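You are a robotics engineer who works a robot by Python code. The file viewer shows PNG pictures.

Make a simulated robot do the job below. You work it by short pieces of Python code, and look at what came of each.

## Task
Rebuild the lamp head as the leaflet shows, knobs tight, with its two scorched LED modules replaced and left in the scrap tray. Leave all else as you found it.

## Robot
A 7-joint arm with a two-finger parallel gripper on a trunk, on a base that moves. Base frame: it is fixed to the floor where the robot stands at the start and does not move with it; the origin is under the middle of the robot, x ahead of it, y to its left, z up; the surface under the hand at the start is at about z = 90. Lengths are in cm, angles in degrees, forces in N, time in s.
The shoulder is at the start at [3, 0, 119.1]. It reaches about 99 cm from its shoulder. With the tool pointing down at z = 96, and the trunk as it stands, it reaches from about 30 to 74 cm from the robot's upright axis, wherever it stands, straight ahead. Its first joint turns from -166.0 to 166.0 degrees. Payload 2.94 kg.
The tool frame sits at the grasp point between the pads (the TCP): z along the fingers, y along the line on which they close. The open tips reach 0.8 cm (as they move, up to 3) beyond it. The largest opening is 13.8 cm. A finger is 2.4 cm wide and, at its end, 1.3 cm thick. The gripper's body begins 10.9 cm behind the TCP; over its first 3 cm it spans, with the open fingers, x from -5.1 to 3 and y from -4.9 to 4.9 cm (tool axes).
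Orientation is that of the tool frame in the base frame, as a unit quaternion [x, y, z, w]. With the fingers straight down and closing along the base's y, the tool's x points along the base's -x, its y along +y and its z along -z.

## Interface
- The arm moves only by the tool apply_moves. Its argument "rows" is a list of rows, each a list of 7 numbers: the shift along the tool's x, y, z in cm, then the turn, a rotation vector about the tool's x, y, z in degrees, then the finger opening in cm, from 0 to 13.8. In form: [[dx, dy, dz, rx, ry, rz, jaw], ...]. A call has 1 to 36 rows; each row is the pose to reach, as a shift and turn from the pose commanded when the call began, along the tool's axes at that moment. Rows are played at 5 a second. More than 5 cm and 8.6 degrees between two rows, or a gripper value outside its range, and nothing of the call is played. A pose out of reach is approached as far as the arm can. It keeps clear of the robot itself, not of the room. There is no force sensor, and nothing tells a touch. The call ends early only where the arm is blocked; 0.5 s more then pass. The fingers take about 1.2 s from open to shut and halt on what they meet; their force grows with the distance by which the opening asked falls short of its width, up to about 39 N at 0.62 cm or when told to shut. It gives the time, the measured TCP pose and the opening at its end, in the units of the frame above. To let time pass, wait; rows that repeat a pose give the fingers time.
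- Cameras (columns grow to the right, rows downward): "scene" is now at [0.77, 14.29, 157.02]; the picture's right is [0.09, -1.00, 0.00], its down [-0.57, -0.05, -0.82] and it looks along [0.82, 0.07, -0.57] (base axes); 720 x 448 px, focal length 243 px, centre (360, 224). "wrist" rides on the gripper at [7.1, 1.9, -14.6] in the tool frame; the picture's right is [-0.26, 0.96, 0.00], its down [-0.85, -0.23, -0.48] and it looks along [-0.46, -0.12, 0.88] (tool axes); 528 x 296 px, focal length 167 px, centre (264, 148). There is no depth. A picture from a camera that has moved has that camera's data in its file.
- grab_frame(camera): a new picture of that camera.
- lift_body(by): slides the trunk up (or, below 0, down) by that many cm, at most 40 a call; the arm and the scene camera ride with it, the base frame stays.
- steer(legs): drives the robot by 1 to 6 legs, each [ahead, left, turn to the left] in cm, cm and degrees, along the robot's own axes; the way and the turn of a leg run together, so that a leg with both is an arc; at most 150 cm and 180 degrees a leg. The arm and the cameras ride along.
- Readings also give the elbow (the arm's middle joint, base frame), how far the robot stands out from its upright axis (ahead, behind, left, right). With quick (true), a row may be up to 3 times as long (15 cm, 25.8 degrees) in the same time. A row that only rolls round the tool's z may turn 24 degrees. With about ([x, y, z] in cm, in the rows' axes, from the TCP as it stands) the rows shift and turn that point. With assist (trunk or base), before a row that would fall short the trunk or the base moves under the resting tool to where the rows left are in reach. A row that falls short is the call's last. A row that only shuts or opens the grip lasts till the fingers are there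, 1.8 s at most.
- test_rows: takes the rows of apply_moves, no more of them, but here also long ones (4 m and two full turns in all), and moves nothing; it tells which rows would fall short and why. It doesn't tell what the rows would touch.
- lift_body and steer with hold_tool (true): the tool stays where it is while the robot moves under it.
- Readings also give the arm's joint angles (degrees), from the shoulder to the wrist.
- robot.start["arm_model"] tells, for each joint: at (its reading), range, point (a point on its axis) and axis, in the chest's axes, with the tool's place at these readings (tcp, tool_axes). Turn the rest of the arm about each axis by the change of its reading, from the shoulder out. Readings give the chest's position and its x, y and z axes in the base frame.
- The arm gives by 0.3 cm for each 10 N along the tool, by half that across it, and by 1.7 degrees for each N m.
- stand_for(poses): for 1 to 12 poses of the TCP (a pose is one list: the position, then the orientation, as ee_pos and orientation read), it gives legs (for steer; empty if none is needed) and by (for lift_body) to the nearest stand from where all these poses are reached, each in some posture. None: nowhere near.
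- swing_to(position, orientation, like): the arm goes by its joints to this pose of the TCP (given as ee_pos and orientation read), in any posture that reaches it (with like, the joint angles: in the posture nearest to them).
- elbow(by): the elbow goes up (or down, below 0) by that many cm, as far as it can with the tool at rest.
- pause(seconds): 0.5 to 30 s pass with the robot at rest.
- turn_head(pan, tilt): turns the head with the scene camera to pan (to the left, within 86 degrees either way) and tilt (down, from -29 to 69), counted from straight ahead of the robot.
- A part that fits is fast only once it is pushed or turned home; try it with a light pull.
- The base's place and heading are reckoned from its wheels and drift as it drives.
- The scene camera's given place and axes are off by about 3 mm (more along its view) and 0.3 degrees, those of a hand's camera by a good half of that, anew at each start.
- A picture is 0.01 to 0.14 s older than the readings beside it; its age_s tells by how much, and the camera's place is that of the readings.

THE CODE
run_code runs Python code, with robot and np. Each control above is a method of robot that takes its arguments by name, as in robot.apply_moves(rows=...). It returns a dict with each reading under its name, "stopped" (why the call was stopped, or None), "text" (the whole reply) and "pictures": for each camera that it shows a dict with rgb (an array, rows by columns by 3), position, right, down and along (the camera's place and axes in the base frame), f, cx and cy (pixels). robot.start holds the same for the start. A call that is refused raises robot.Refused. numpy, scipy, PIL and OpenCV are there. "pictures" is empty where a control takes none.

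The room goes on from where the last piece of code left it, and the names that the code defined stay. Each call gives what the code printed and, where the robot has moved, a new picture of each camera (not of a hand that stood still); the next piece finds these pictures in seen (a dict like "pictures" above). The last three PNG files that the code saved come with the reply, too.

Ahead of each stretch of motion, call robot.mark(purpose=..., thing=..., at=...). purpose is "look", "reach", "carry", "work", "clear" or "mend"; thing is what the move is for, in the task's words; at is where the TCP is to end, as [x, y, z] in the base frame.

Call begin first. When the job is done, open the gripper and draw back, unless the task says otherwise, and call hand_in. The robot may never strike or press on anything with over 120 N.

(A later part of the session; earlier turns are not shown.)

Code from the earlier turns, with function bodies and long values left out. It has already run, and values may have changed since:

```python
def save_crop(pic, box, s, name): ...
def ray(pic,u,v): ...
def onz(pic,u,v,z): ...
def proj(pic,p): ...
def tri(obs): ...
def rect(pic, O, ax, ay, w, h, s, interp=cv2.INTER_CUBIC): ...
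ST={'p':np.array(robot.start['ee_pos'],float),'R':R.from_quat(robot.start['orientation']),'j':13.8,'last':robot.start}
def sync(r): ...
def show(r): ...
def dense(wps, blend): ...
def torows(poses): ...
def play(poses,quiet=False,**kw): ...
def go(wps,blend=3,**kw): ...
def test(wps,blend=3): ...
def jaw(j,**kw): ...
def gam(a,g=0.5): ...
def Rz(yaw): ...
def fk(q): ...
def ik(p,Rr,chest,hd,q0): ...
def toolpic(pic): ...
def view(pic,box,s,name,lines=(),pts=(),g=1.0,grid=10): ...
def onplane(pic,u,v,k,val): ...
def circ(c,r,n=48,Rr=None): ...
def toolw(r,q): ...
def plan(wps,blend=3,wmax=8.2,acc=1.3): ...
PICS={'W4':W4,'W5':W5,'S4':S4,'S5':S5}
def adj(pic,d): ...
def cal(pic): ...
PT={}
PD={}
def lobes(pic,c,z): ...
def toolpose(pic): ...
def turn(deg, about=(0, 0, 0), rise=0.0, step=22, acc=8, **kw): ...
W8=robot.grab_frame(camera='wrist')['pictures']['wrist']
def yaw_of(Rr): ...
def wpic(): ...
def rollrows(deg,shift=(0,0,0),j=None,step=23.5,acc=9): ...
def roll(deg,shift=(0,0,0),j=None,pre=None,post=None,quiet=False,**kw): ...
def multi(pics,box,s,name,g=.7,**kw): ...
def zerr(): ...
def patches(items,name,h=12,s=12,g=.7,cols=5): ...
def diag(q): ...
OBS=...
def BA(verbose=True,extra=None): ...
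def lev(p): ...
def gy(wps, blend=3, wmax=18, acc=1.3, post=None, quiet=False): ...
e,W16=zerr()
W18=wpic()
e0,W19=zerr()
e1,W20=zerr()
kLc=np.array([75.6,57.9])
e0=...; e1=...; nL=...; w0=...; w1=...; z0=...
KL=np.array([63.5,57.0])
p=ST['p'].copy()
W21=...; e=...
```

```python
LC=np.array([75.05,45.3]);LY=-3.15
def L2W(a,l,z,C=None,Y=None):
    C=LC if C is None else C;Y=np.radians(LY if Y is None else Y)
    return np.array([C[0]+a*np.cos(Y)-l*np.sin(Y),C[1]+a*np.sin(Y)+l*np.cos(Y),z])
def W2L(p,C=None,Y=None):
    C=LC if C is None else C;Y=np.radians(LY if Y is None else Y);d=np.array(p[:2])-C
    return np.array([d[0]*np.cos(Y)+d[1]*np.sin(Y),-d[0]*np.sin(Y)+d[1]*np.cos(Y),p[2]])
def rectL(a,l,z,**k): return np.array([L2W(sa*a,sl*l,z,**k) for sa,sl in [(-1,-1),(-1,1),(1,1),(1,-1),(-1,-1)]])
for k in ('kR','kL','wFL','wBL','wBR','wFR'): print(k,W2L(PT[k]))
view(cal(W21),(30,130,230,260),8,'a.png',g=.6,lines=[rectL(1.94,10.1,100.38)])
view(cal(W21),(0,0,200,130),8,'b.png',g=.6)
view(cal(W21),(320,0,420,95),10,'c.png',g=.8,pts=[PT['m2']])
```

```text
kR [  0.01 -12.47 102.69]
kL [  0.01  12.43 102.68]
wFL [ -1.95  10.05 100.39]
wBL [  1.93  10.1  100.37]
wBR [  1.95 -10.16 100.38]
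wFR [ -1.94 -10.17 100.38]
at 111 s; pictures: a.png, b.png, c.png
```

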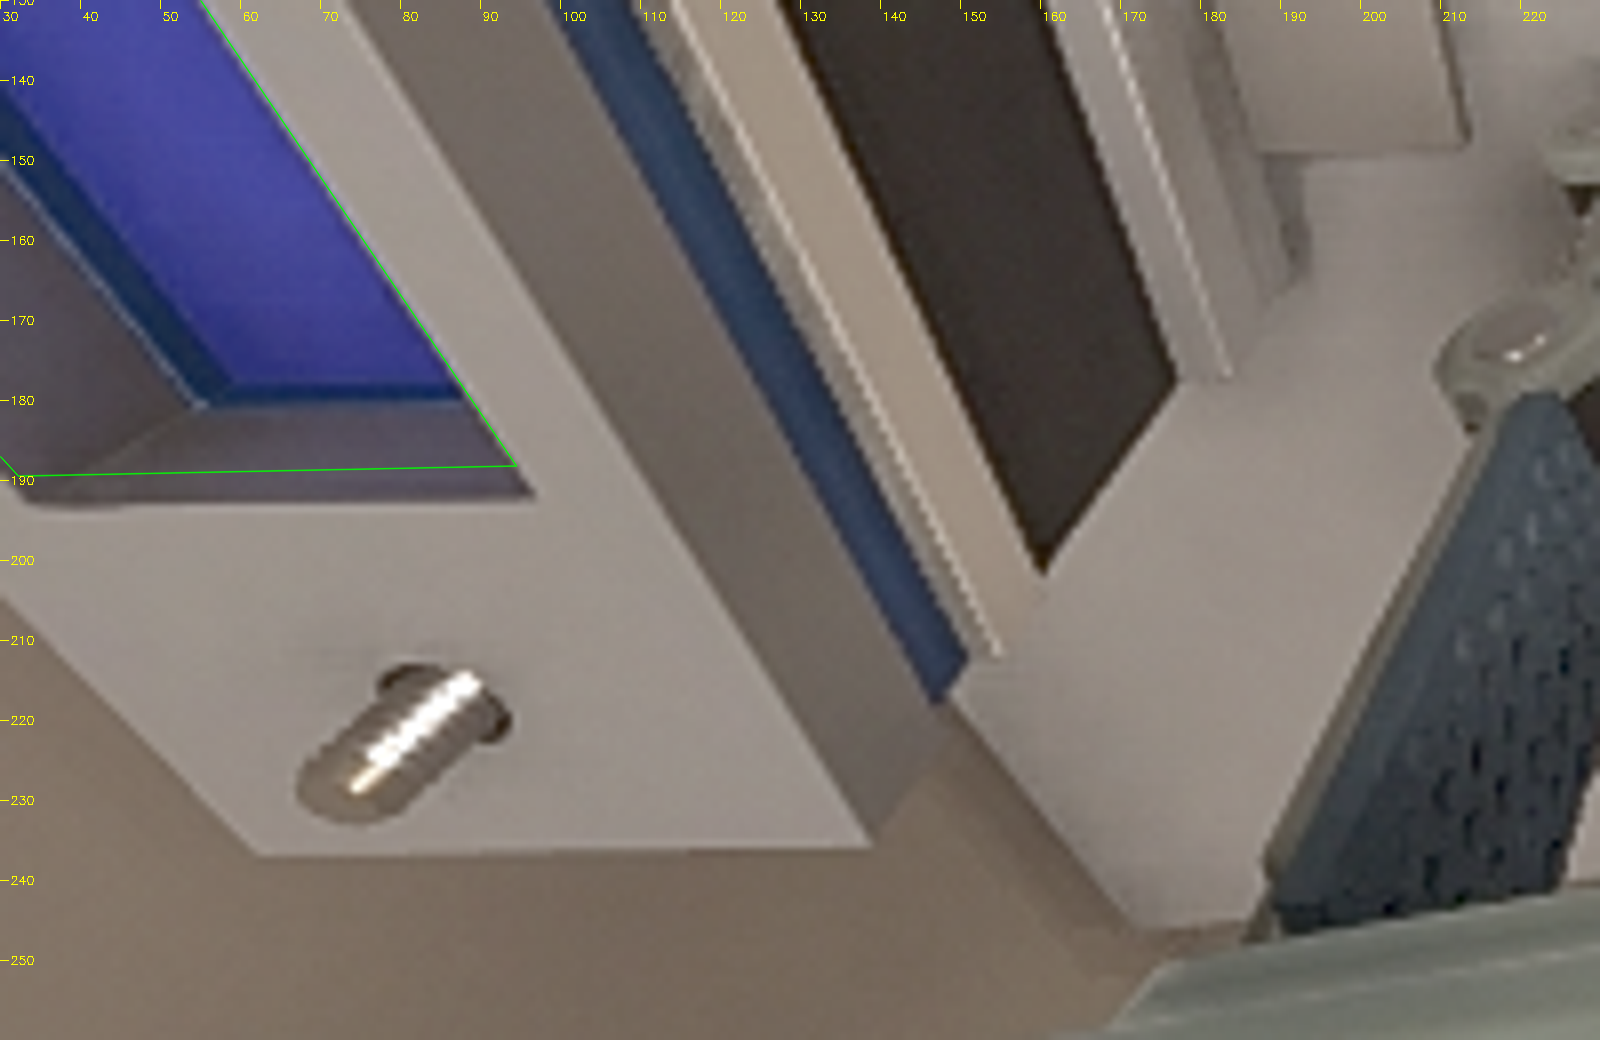

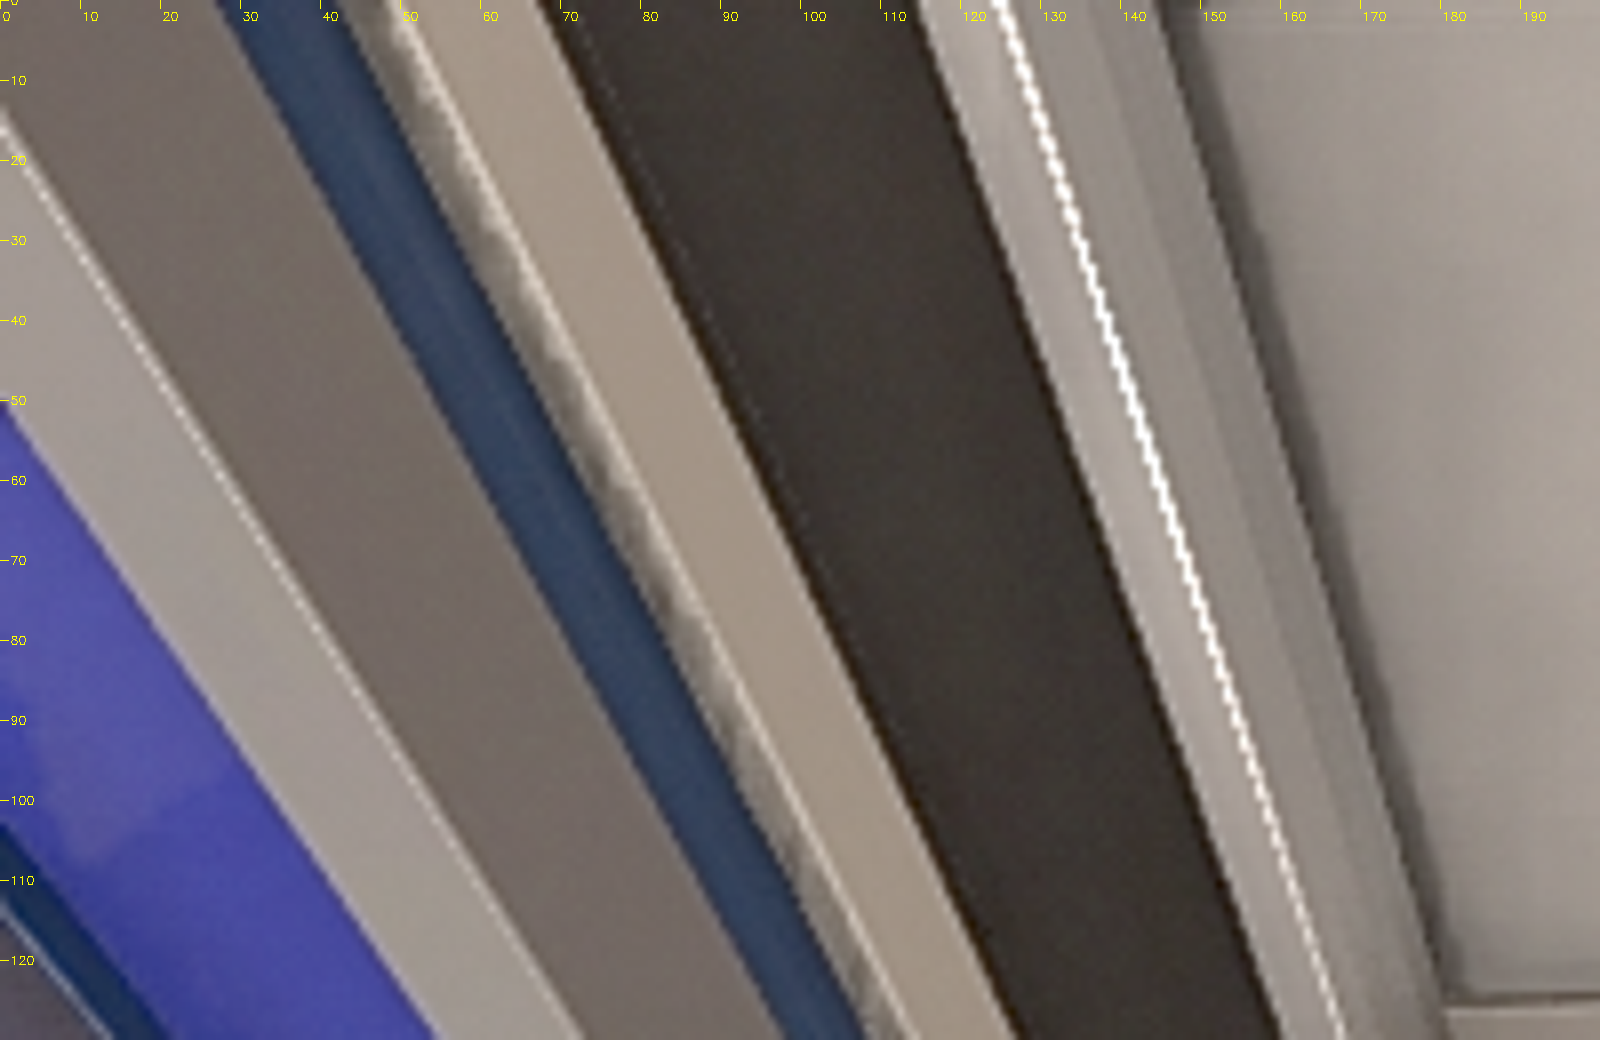

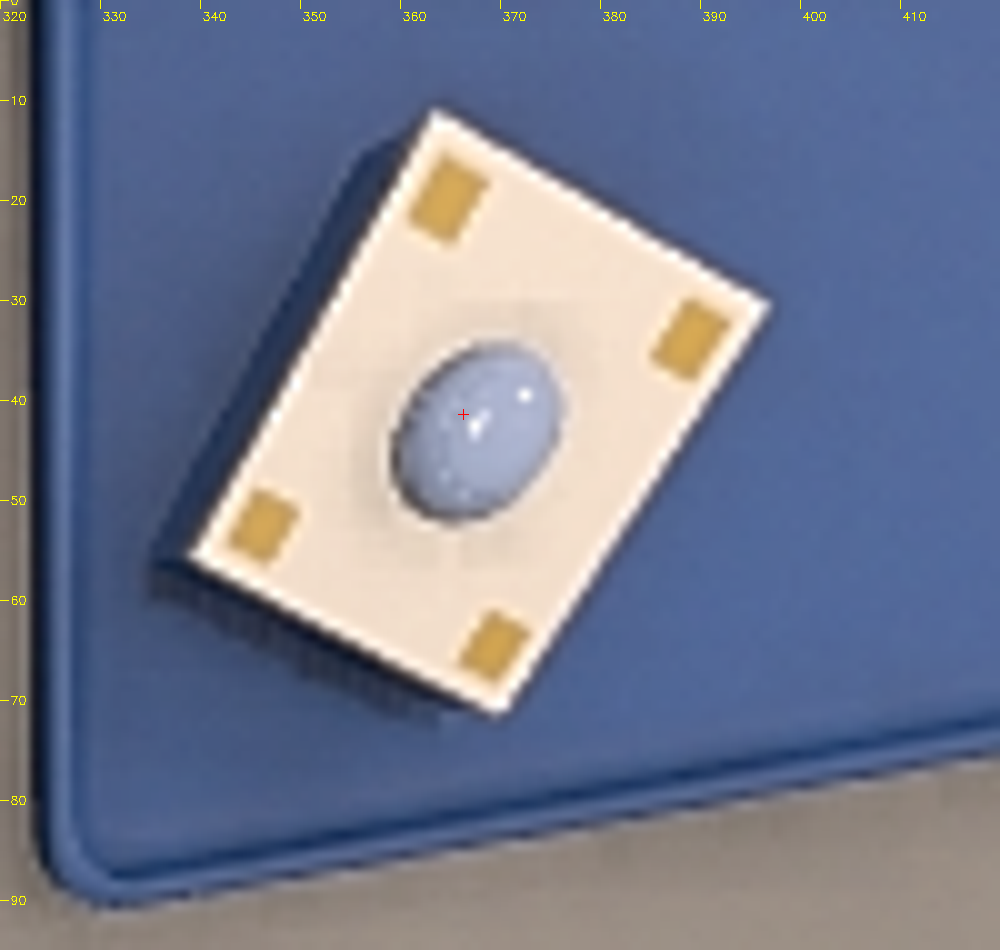

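```python
PICS.update(W21=W21,W18=W18,W16=W16,W20=W20)
OBS+=[('W21','m2',*diag([(364.8,20),(389,34),(369.5,64.7),(346.3,52.7)]),.25),('W21','wFL',97,192.3,1.0),('W21','wBL',33.5,193.3,1.0),
('W18','wFL',253.5,143.3,.3),('W18','wBL',281.5,136,.3),('W18','kL',262.5,130.85,.3),('W16','leaf',128,89,.4),('W20','wBL',268,105.3,.4)]
BA(extra=lev)
Q=PD['W21']
print('cam',W2L(Q['position']))
for n,u,v in [('bez top F',139,236),('bez top B',62,237),('hole',85.5,218),('hole l',77,216),('hole r',94,220.5),('wFL',97,192.3),('wBL',33.5,193.3)]: print(n,W2L(onz(Q,u,v,100.4)))
def ona(pic,u,v,a):
    o,d=ray(pic,u,v);o2=W2L(o);d2=W2L(o+d)-o2;return o2+d2*(a-o2[0])/d2[0]
def onl(pic,u,v,l):
    o,d=ray(pic,u,v);o2=W2L(o);d2=W2L(o+d)-o2;return o2+d2*(l-o2[1])/d2[1]
a0=W2L(onz(Q,139,236,100.4))[0]
for n,u,v in [('bez bot',149.3,221),('pane vis top',147,218.3),('pane bot',151,212),('gask top',155.3,212.3),('gask bot',160.5,204.5),('holder vis top',160.3,202),('holder bot',177.2,177.5),('base top',184,177.5),('base bot',192,166)]: print(n,ona(Q,u,v,a0))
print('stud tip',ona(Q,72.5,230.5,0),'win bottom',ona(Q,55,181,1.95))
for z in (91.8,): print([onz(Q,u,v,PT['m2'][2]) for u,v in [(363.5,10.7),(397.3,30.5),(370,71.7),(338.8,55.3)]])
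```

```text
cost 24.109696049622155 calW [ 0.04 -0.12 -0.12 -0.07  0.03 -0.01] [0.04 0.11 0.2  0.1  0.09 0.09] calS [ 0.21 -0.04  0.03  0.    0.21  0.12] pad hw 1.1663088097634142 tips {5.02: 2.61, 6.43: 2.56, 13.81: 0.48}
kL [ 75.77  57.79 102.67] [0.05 0.05 0.23] [('W4', [0.1, 0.0]), ('W5', [0.1, 0.6]), ('S4', [0.1, -0.0]), ('W8', [-0.4, -0.1]), ('W15', [0.1, 0.0]), ('W18', [0.0, -0.0])]
kR [ 74.39  32.87 102.68] [0.05 0.04 0.23] [('W4', [-0.1, -0.1]), ('W5', [0.0, 0.1]), ('W6', [-0.1, -0.1])]
leaf [62.57 11.98 90.63] [0.06 0.09 0.25] [('W4', [-0.3, 0.2]), ('W5', [0.5, 0.2]), ('W6', [-0.5, 0.4]), ('W8', [-0.1, 0.0]), ('W15', [-0.1, -0.2]), ('W16', [0.1, -0.0])]
m1 [46.17 45.02 91.82] [0.1  0.08 0.25] [('W7', [-0.3, -0.1]), ('W6', [0.9, 0.1]), ('S4', [0.0, -0.1])]
m2 [54.49 49.12 91.82] [0.06 0.05 0.25] [('W4', [0.1, 0.0]), ('W5', [0.0, -0.1]), ('W6', [-0.0, 0.0]), ('W7', [0.1, -0.0]), ('W8', [0.3, 0.1]), ('S4', [0.1, 0.2]), ('W21', [-0.0, 0.0])]
wBL [ 77.58  55.37 100.35] [0.04 0.04 0.23] [('W4', [-0.2, 0.1]), ('W5', [-0.2, 0.1]), ('S4', [0.1, 0.0]), ('W6', [-0.3, -0.1]), ('W21', [0.7, -0.4]), ('W18', [-0.1, 0.1]), ('W20', [0.2, -0.2])]
wBR [ 76.47  35.08 100.36] [0.04 0.04 0.23] [('W4', [0.1, -0.1]), ('W5', [-0.0, 0.1]), ('S4', [-0.1, 0.0]), ('W6', [0.1, -0.1]), ('W9', [0.0, 0.0])]
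wFL [ 73.68  55.56 100.35] [0.05 0.05 0.23] [('W4', [0.1, -0.2]), ('W5', [-0.1, -0.5]), ('S4', [-0.4, -0.1]), ('W6', [0.1, 0.2]), ('W21', [-0.9, -1.0]), ('W18', [-0.1, -0.0])]
wFR [ 72.57  35.29 100.36] [0.08 0.07 0.23] [('W4', [0.1, 0.0]), ('S4', [0.1, 0.1])]
cam [-12.39   3.35 107.92]
bez top F [ -2.89  14.45 100.4 ]
bez top B [  2.83  14.43 100.4 ]
hole [ -0.04  12.45 100.4 ]
hole l [  0.43  12.24 100.4 ]
hole r [ -0.48  12.71 100.4 ]
wFL [ -2.   10.2 100.4]
wBL [  1.94  10.18 100.4 ]
bez bot [-2.89 14.43 99.16]
pane vis top [-2.89 14.04 99.22]
pane bot [-2.89 13.98 98.67]
gask top [-2.89 14.41 98.33]
gask bot [-2.89 14.38 97.52]
holder vis top [-2.89 14.18 97.43]
holder bot [-2.89 14.08 94.18]
base top [-2.89 14.97 93.06]
base bot [-2.89 15.01 90.75]
stud tip [  0.    12.52 101.27] win bottom [ 1.95 10.2  99.22]
[array([55.2 , 46.94, 91.82]), array([52.31, 48.43, 91.82]), array([53.82, 51.28, 91.82]), array([56.69, 49.76, 91.82])]
at 111 s; pictures: none, as the robot has not moved
```

```python
LC=np.array([75.08,45.33]);LY=-3.15
SC=np.array([74.97,45.37]);SY=86.75
robot.mark(purpose='clear',thing='left knob',at=[*KL,99])
jaw(4.4,quiet=True);W22=wpic()
robot.mark(purpose='reach',thing='bezel, pane and gasket',at=[*SC,100.42])
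r=gy([([*KL,98],100,4.6,2.5),([66,54,106.5],95,7.0,3.5),([*SC,106.5],SY,7.6,3.5),([*SC,100.42],SY,7.4,1.5)],blend=[2,4,2.5])
e,W23=zerr();print(e,toolpose(W23)[0])
mod=[rectL(2.88,14.43,100.36),(rectL(2.88,14.43,97.5),(255,0,255)),circ(L2W(0,12.45,100.36),.52),circ(L2W(0,-12.45,100.36),.52)]
view(cal(W23),(180,0,360,260),5,'a.png',lines=mod,g=.7)
view(cal(seen['scene']),(360,60,490,150),10,'b.png',g=.7)
view(cal(W22),(225,95,305,175),6,'c.png',g=.7)
```

```text
t 115.1 pos [75.11, 45.27, 100.19] w 7.42 stop None J [-9.8, 51.7, -19.8, 65.2, 16.8, 65.7, -90.8]
   err pos [ 0.14 -0.1  -0.23] err rot [-0.16  0.    0.17]
-0.17017790539999567 [ 75.16  45.33 100.31]
at 115 s; pictures: scene, wrist, a.png, b.png, c.png
```

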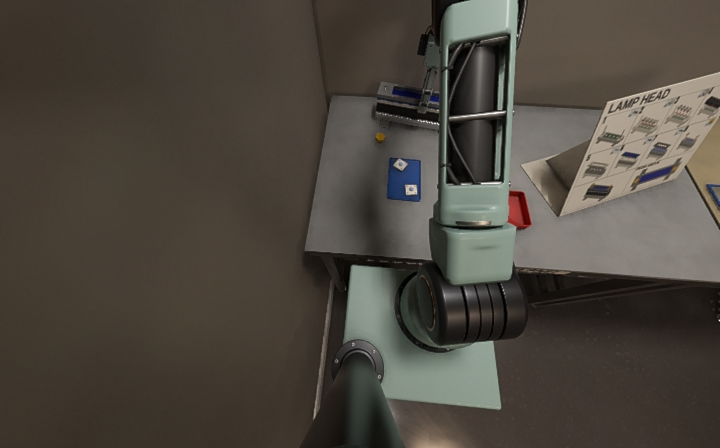

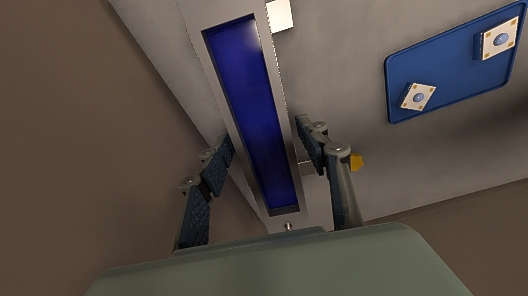

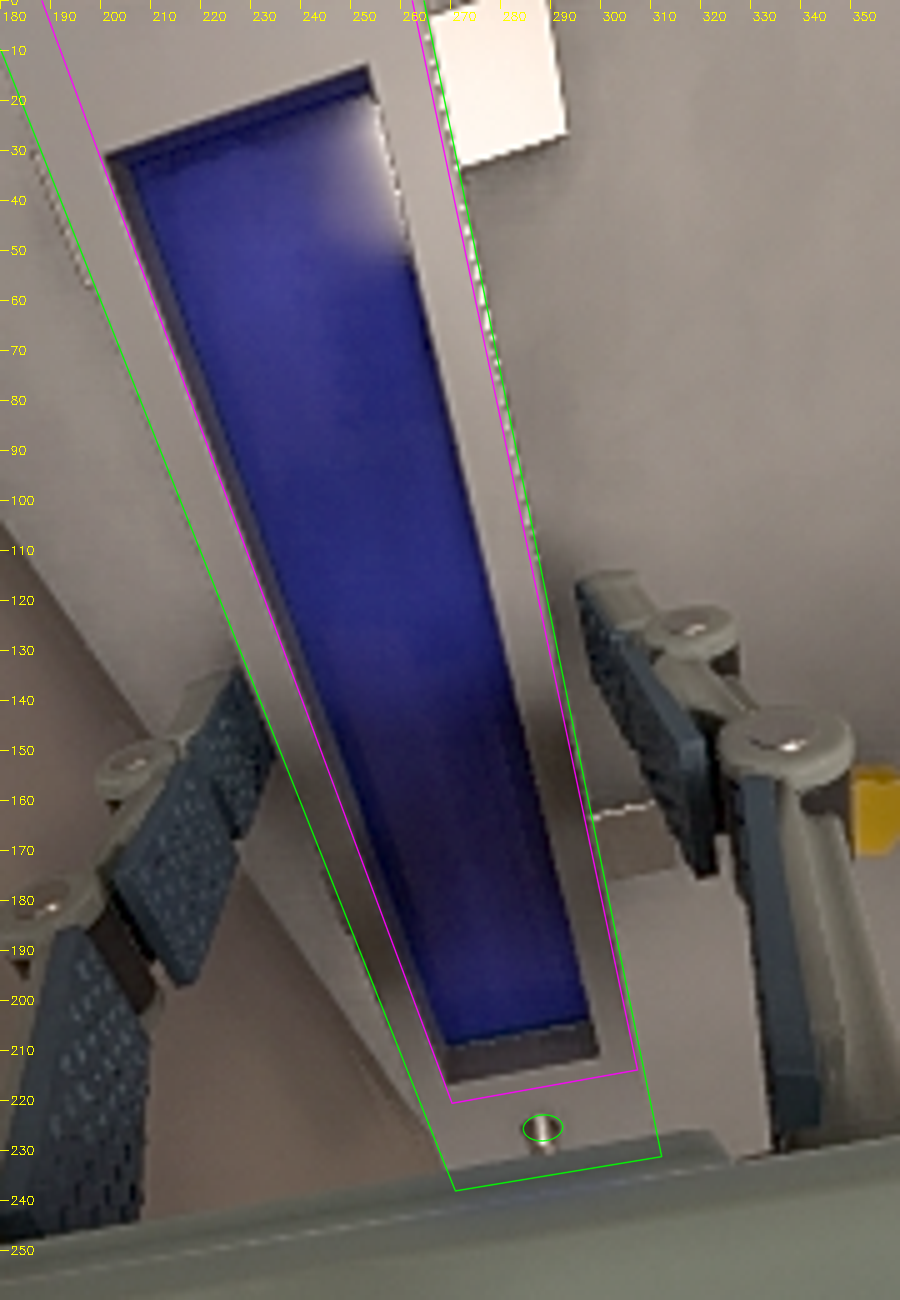

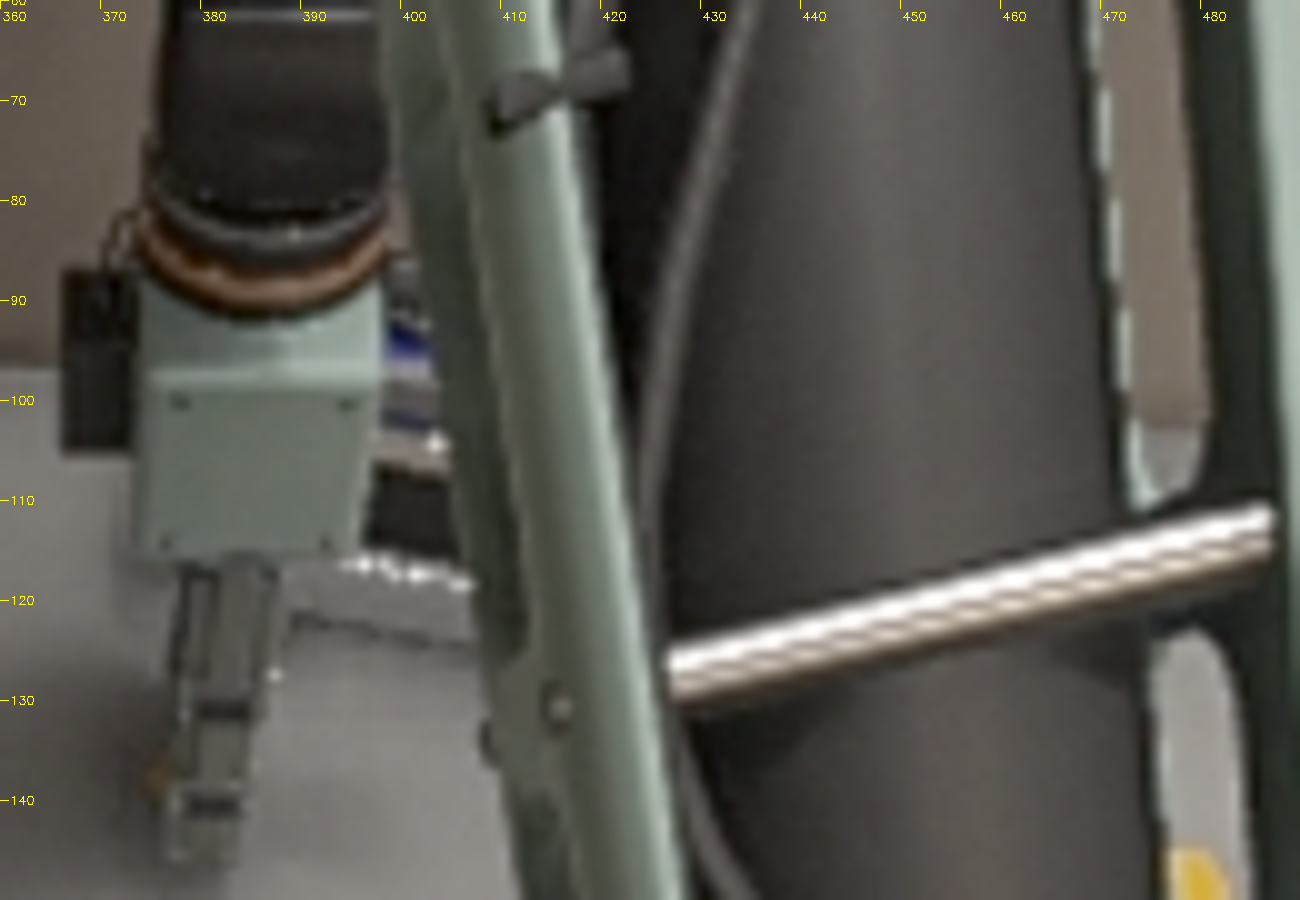

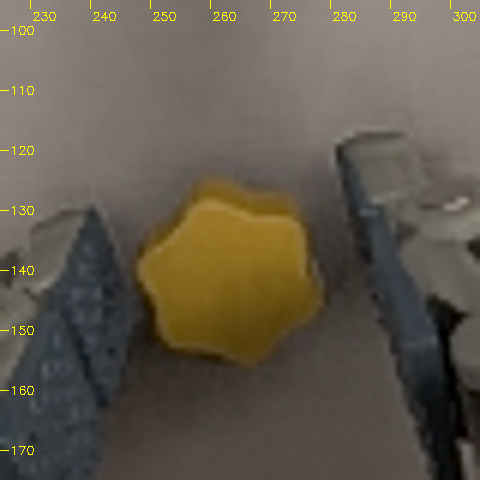

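```python
def spic(): return robot.grab_frame(camera='scene')['pictures']['scene']
r=jaw(0);e,W24=zerr();S24=spic()
robot.mark(purpose='carry',thing='bezel, pane and gasket',at=[50.5,35,93.2])
r=gy([([*SC,102.4],SY,0,.6)]);e,W25=zerr();S25=spic();print(e)
multi([S24,S25],(365,60,445,140),10,'a.png')
multi([W24,W25],(180,0,340,260),4.5,'b.png')
```

```text
t 116.3 pos [75.14, 45.3, 100.21] w 5.82 stop None J [-9.7, 51.8, -19.7, 65.0, 16.7, 65.9, -90.7]
   err pos [ 0.17 -0.07 -0.21] err rot [-0.16  0.    0.17]
t 117.5 pos [75.18, 45.22, 102.32] w 5.82 stop None J [-9.7, 50.5, -19.8, 64.0, 16.1, 68.1, -90.3]
   err pos [ 0.21 -0.15 -0.08] err rot [-0.16  0.    0.17]
-0.16206771400000264
at 117 s; pictures: scene, wrist, a.png, b.png
```

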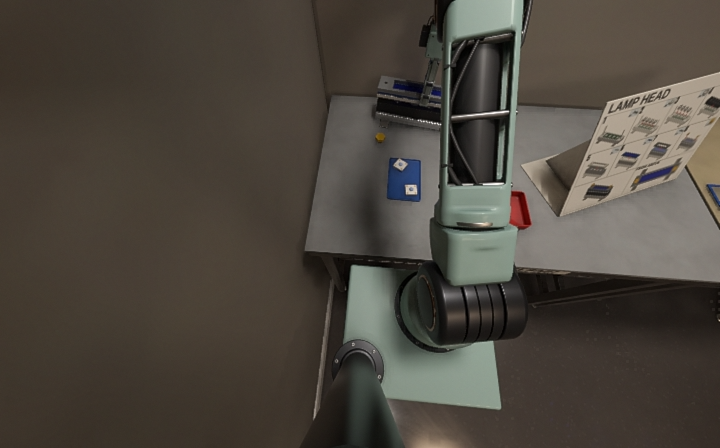

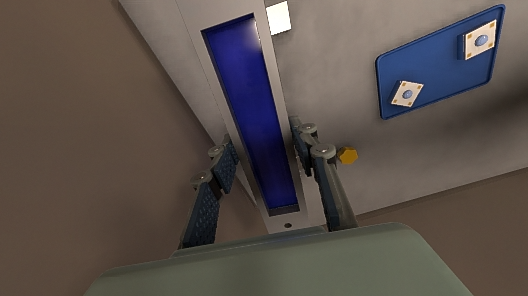

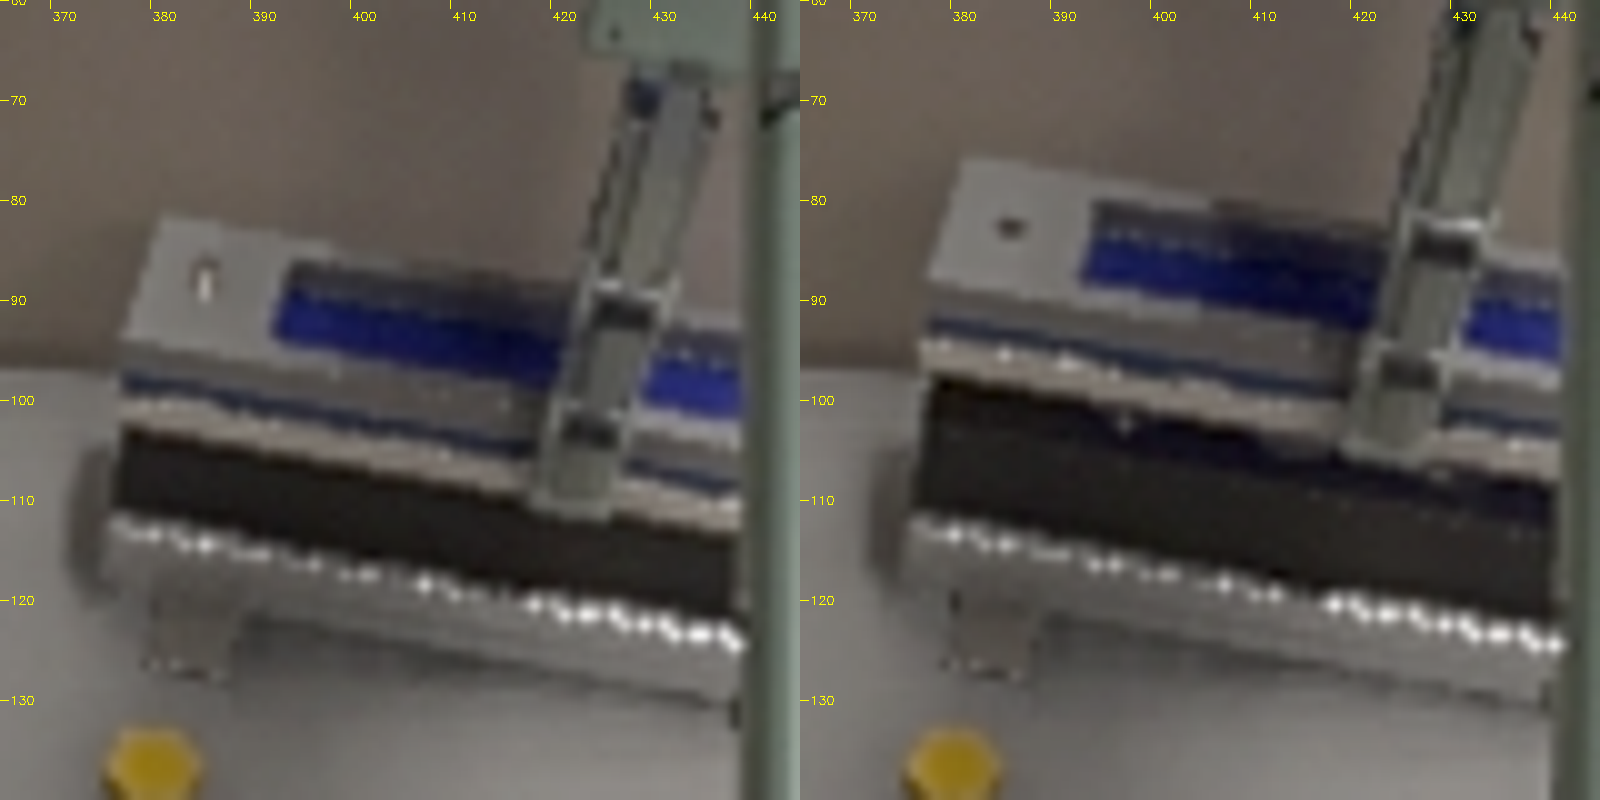

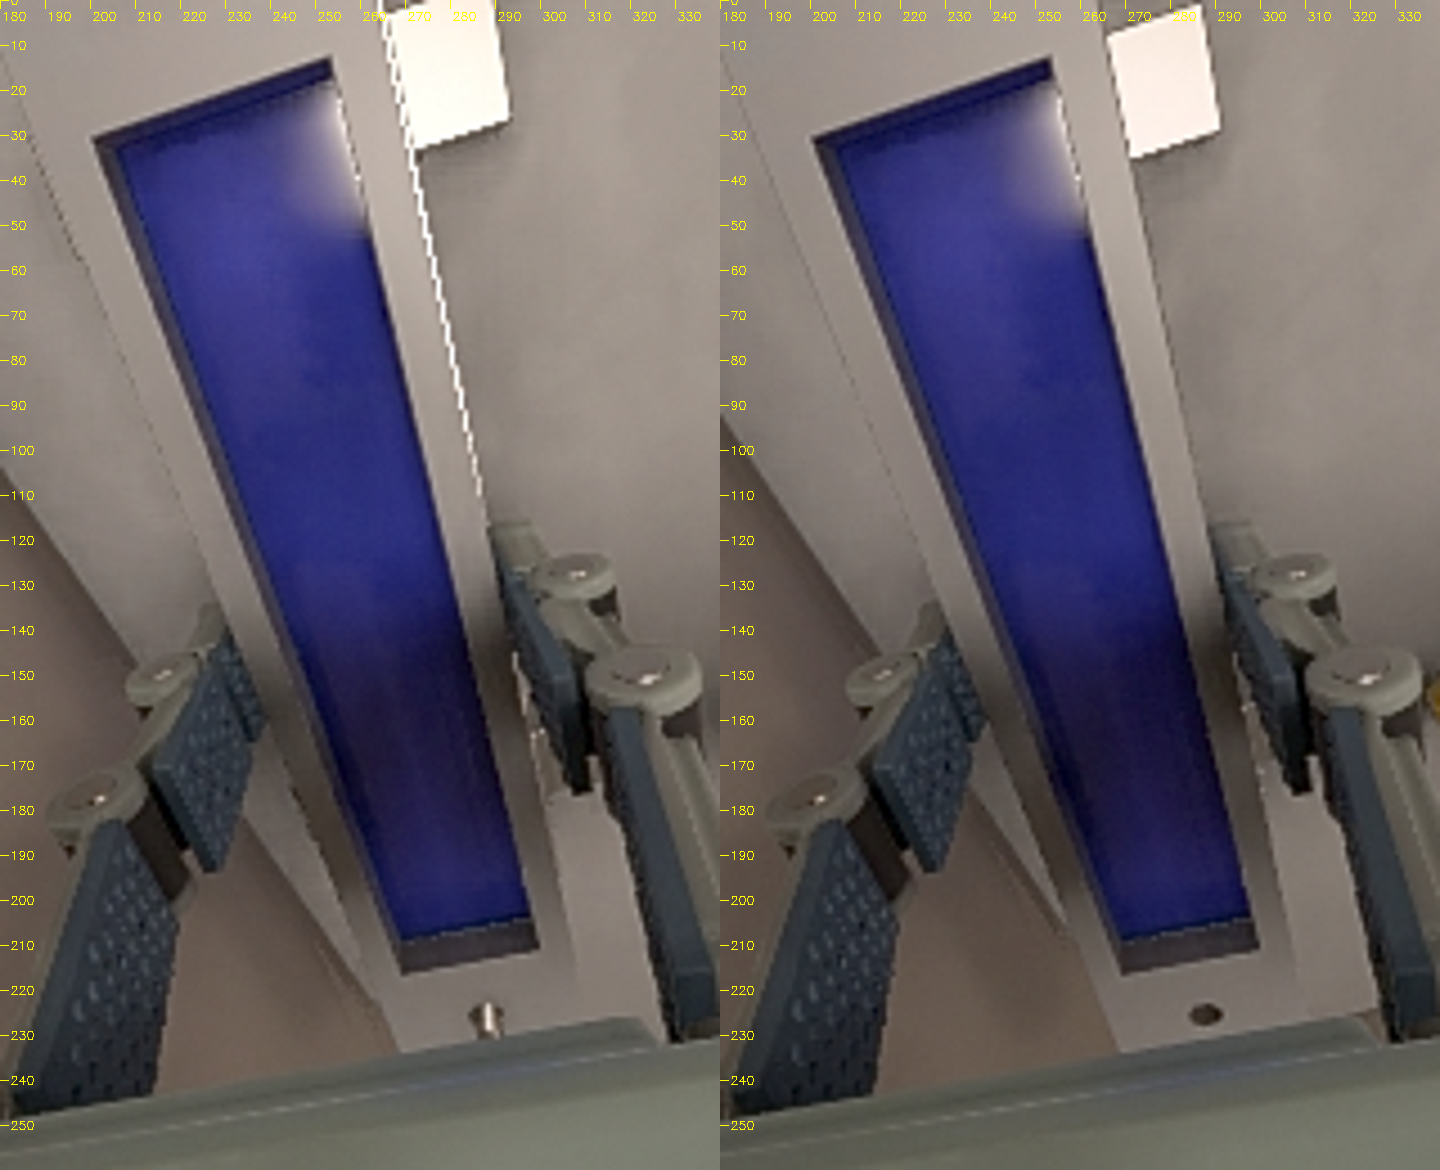

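```python
Q=cal(W25);print('mat',[onz(Q,u,v,90.8) for u,v in [(375,57),(381,121),(504,3),(491,79)]])
Q=cal(W8);print('tray',[onz(Q,u,v,92.8) for u,v in [(377,172),(414,204),(496,152),(463,119)]])
PK=np.array([50.5,34.8]);PKY=6.2
test([([*SC,106],Rz(SY),0,1),([58,38,105],Rz(22),0,3),([*PK,100],Rz(PKY),0,2.5),([*PK,93.05],Rz(PKY),0,2)])
```

```text
mat [array([58.31, 42.81, 90.8 ]), array([57.51, 52.7 , 90.8 ]), array([43.46, 41.68, 90.8 ]), array([42.4 , 50.99, 90.8 ])]
tray [array([51.42, 27.55, 92.8 ]), array([38.28, 27.02, 92.8 ]), array([39.83, 11.85, 92.8 ]), array([50.47, 13.26, 92.8 ])]
21 rows
every row is in reach
at 117 s; pictures: scene, wrist
```

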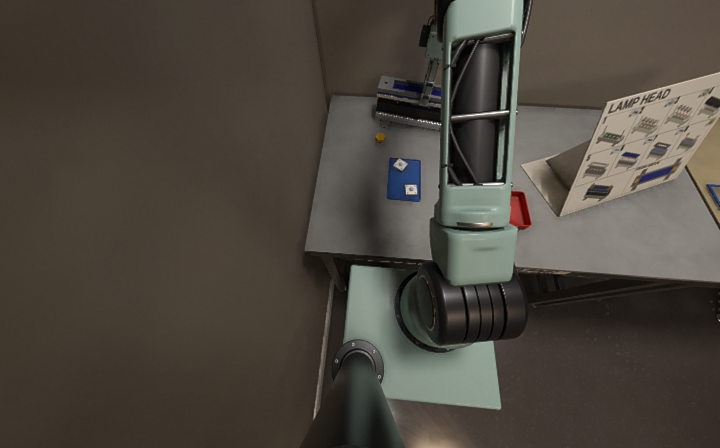

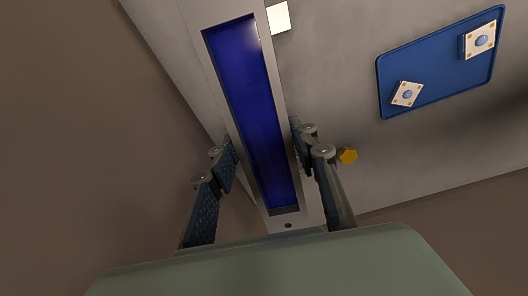

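```python
PK=np.array([50.5,35.2])
robot.mark(purpose='carry',thing='bezel, pane and gasket',at=[*PK,93.05])
r=gy([([*SC,105.2],SY,0,1.0),([*SC,107],SY,0,1.5),([57,37.8,106],25,0,2.6),([*PK,100],PKY,0,2.2),([*PK,94.2],PKY,0,2),([*PK,93.05],PKY,0,.45)],blend=[0,1.7,5,3,0],wmax=6.5,acc=.8)
e,W26=zerr();S26=spic();print(e)
multi([W25,W26],(180,0,340,260),4.5,'b.png')
view(cal(S26),(360,60,490,230),7,'a.png',g=.7)
```

```text
t 122.8 pos [50.74, 35.25, 93.21] w 5.82 stop None J [-17.5, 31.6, -34.8, 125.4, 33.8, 32.5, -42.8]
   err pos [0.24 0.05 0.16] err rot [-0.01  0.11 -0.01]
0.1983923409500079
at 123 s; pictures: scene, wrist, b.png, a.png
```

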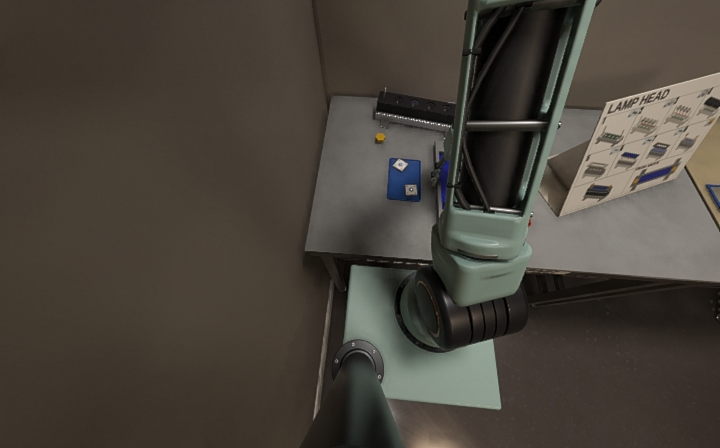

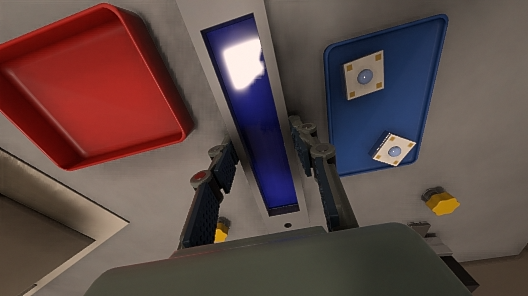

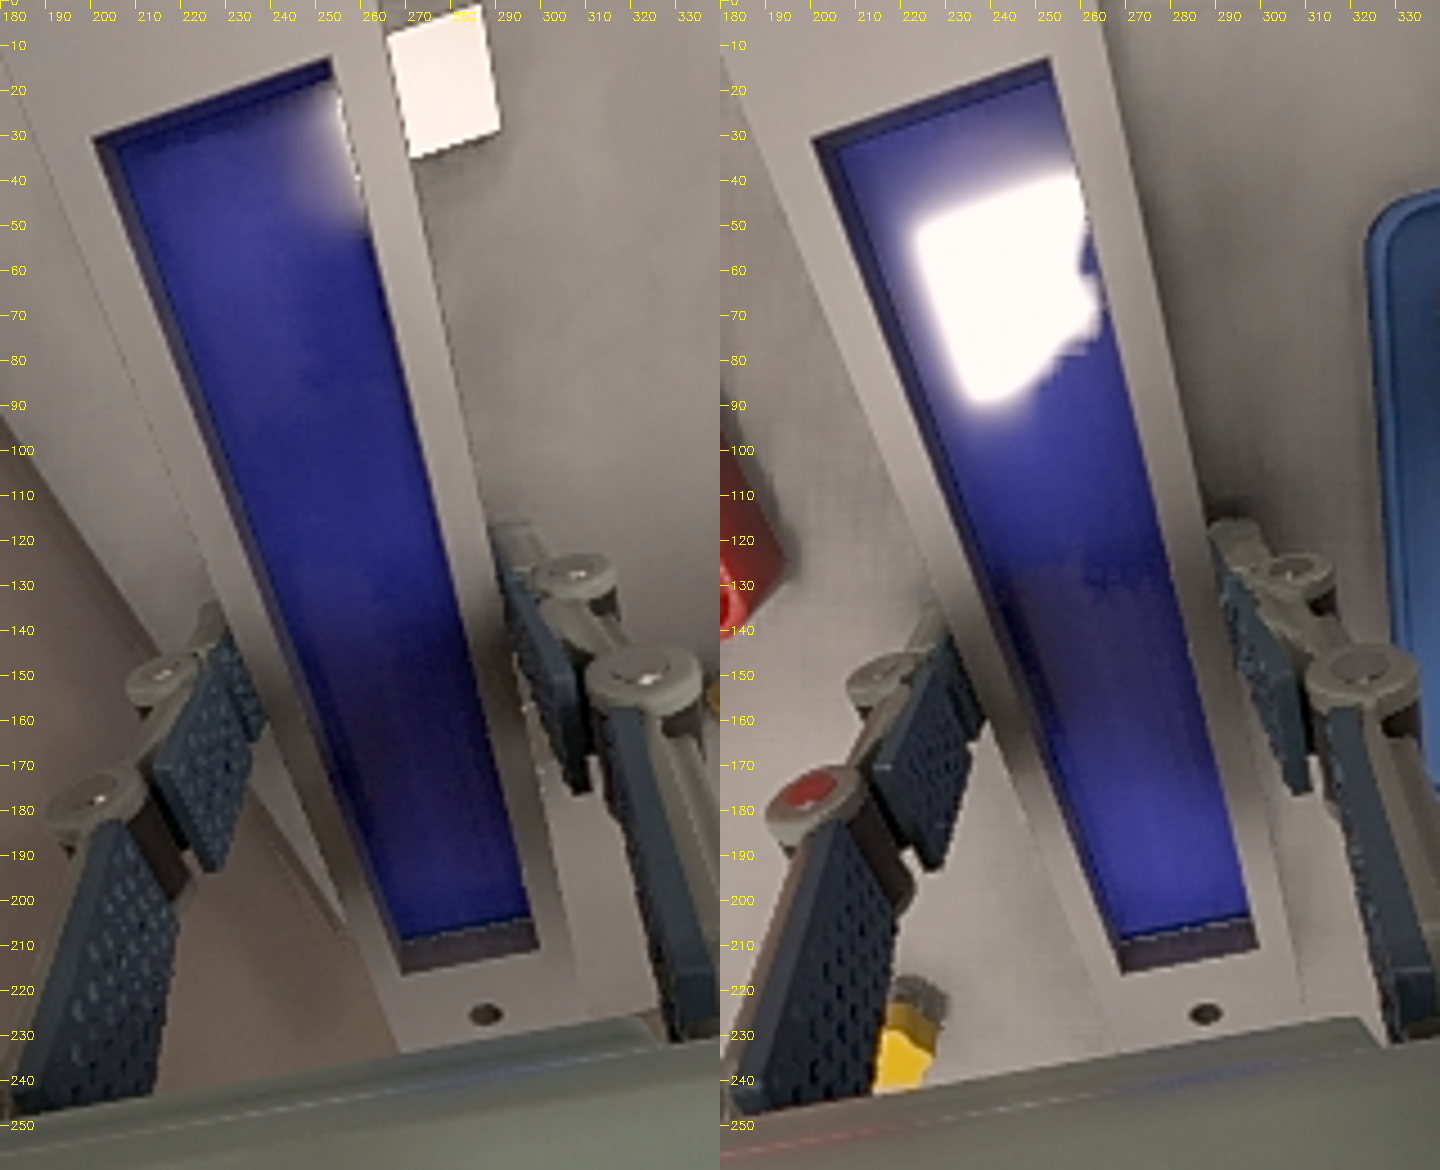

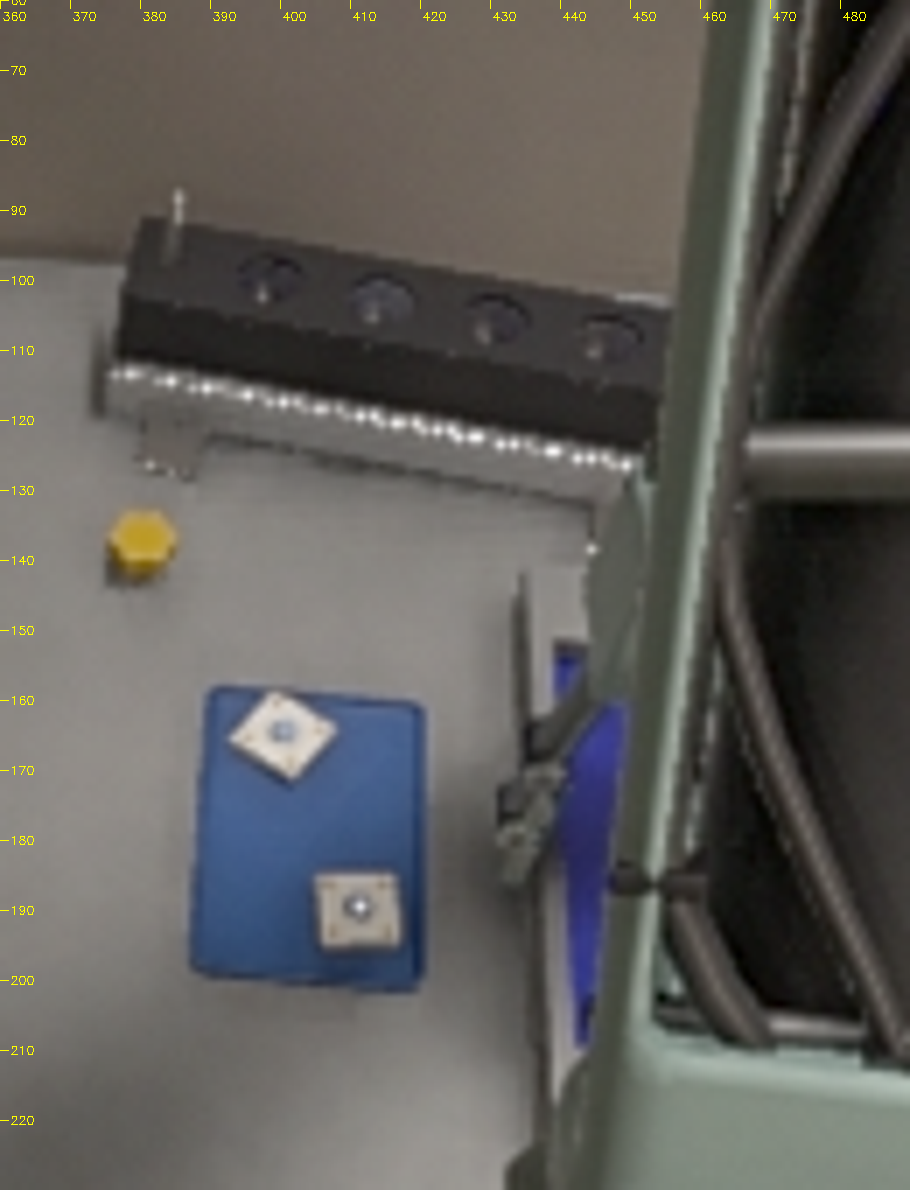

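```python
robot.mark(purpose='clear',thing='bezel, pane and gasket',at=[*PK,99])
jaw(7.2,quiet=True);W27=wpic()
robot.mark(purpose='reach',thing='black holder',at=[*SC,97.6])
r=gy([([*PK,99],PKY,7.2,2.2),([60,39.5,105.5],45,7.2,3.5),([*SC,105],SY,7.2,3.5),([*SC,97.6],SY,7.0,1.6)],blend=[2.5,5,2.5])
e,W28=zerr();print(e,toolpose(W28)[0])
mod=[rectL(2.73,14.28,97.5),circ(L2W(0,12.45,97.5),.52),circ(L2W(0,-12.45,97.5),.52)]
view(cal(W28),(180,0,360,260),5,'a.png',lines=mod,g=.6)
multi([W26,W27],(180,0,340,260),4.5,'b.png')
```

```text
t 128.1 pos [75.09, 45.52, 97.38] w 7.0 stop None J [-9.4, 53.6, -18.9, 66.4, 17.1, 62.5, -90.8]
   err pos [ 0.12  0.15 -0.22] err rot [ 0.08 -0.08 -0.07]
-0.2557731010000026 [75.13 45.4  97.31]
at 128 s; pictures: scene, wrist, a.png, b.png
```

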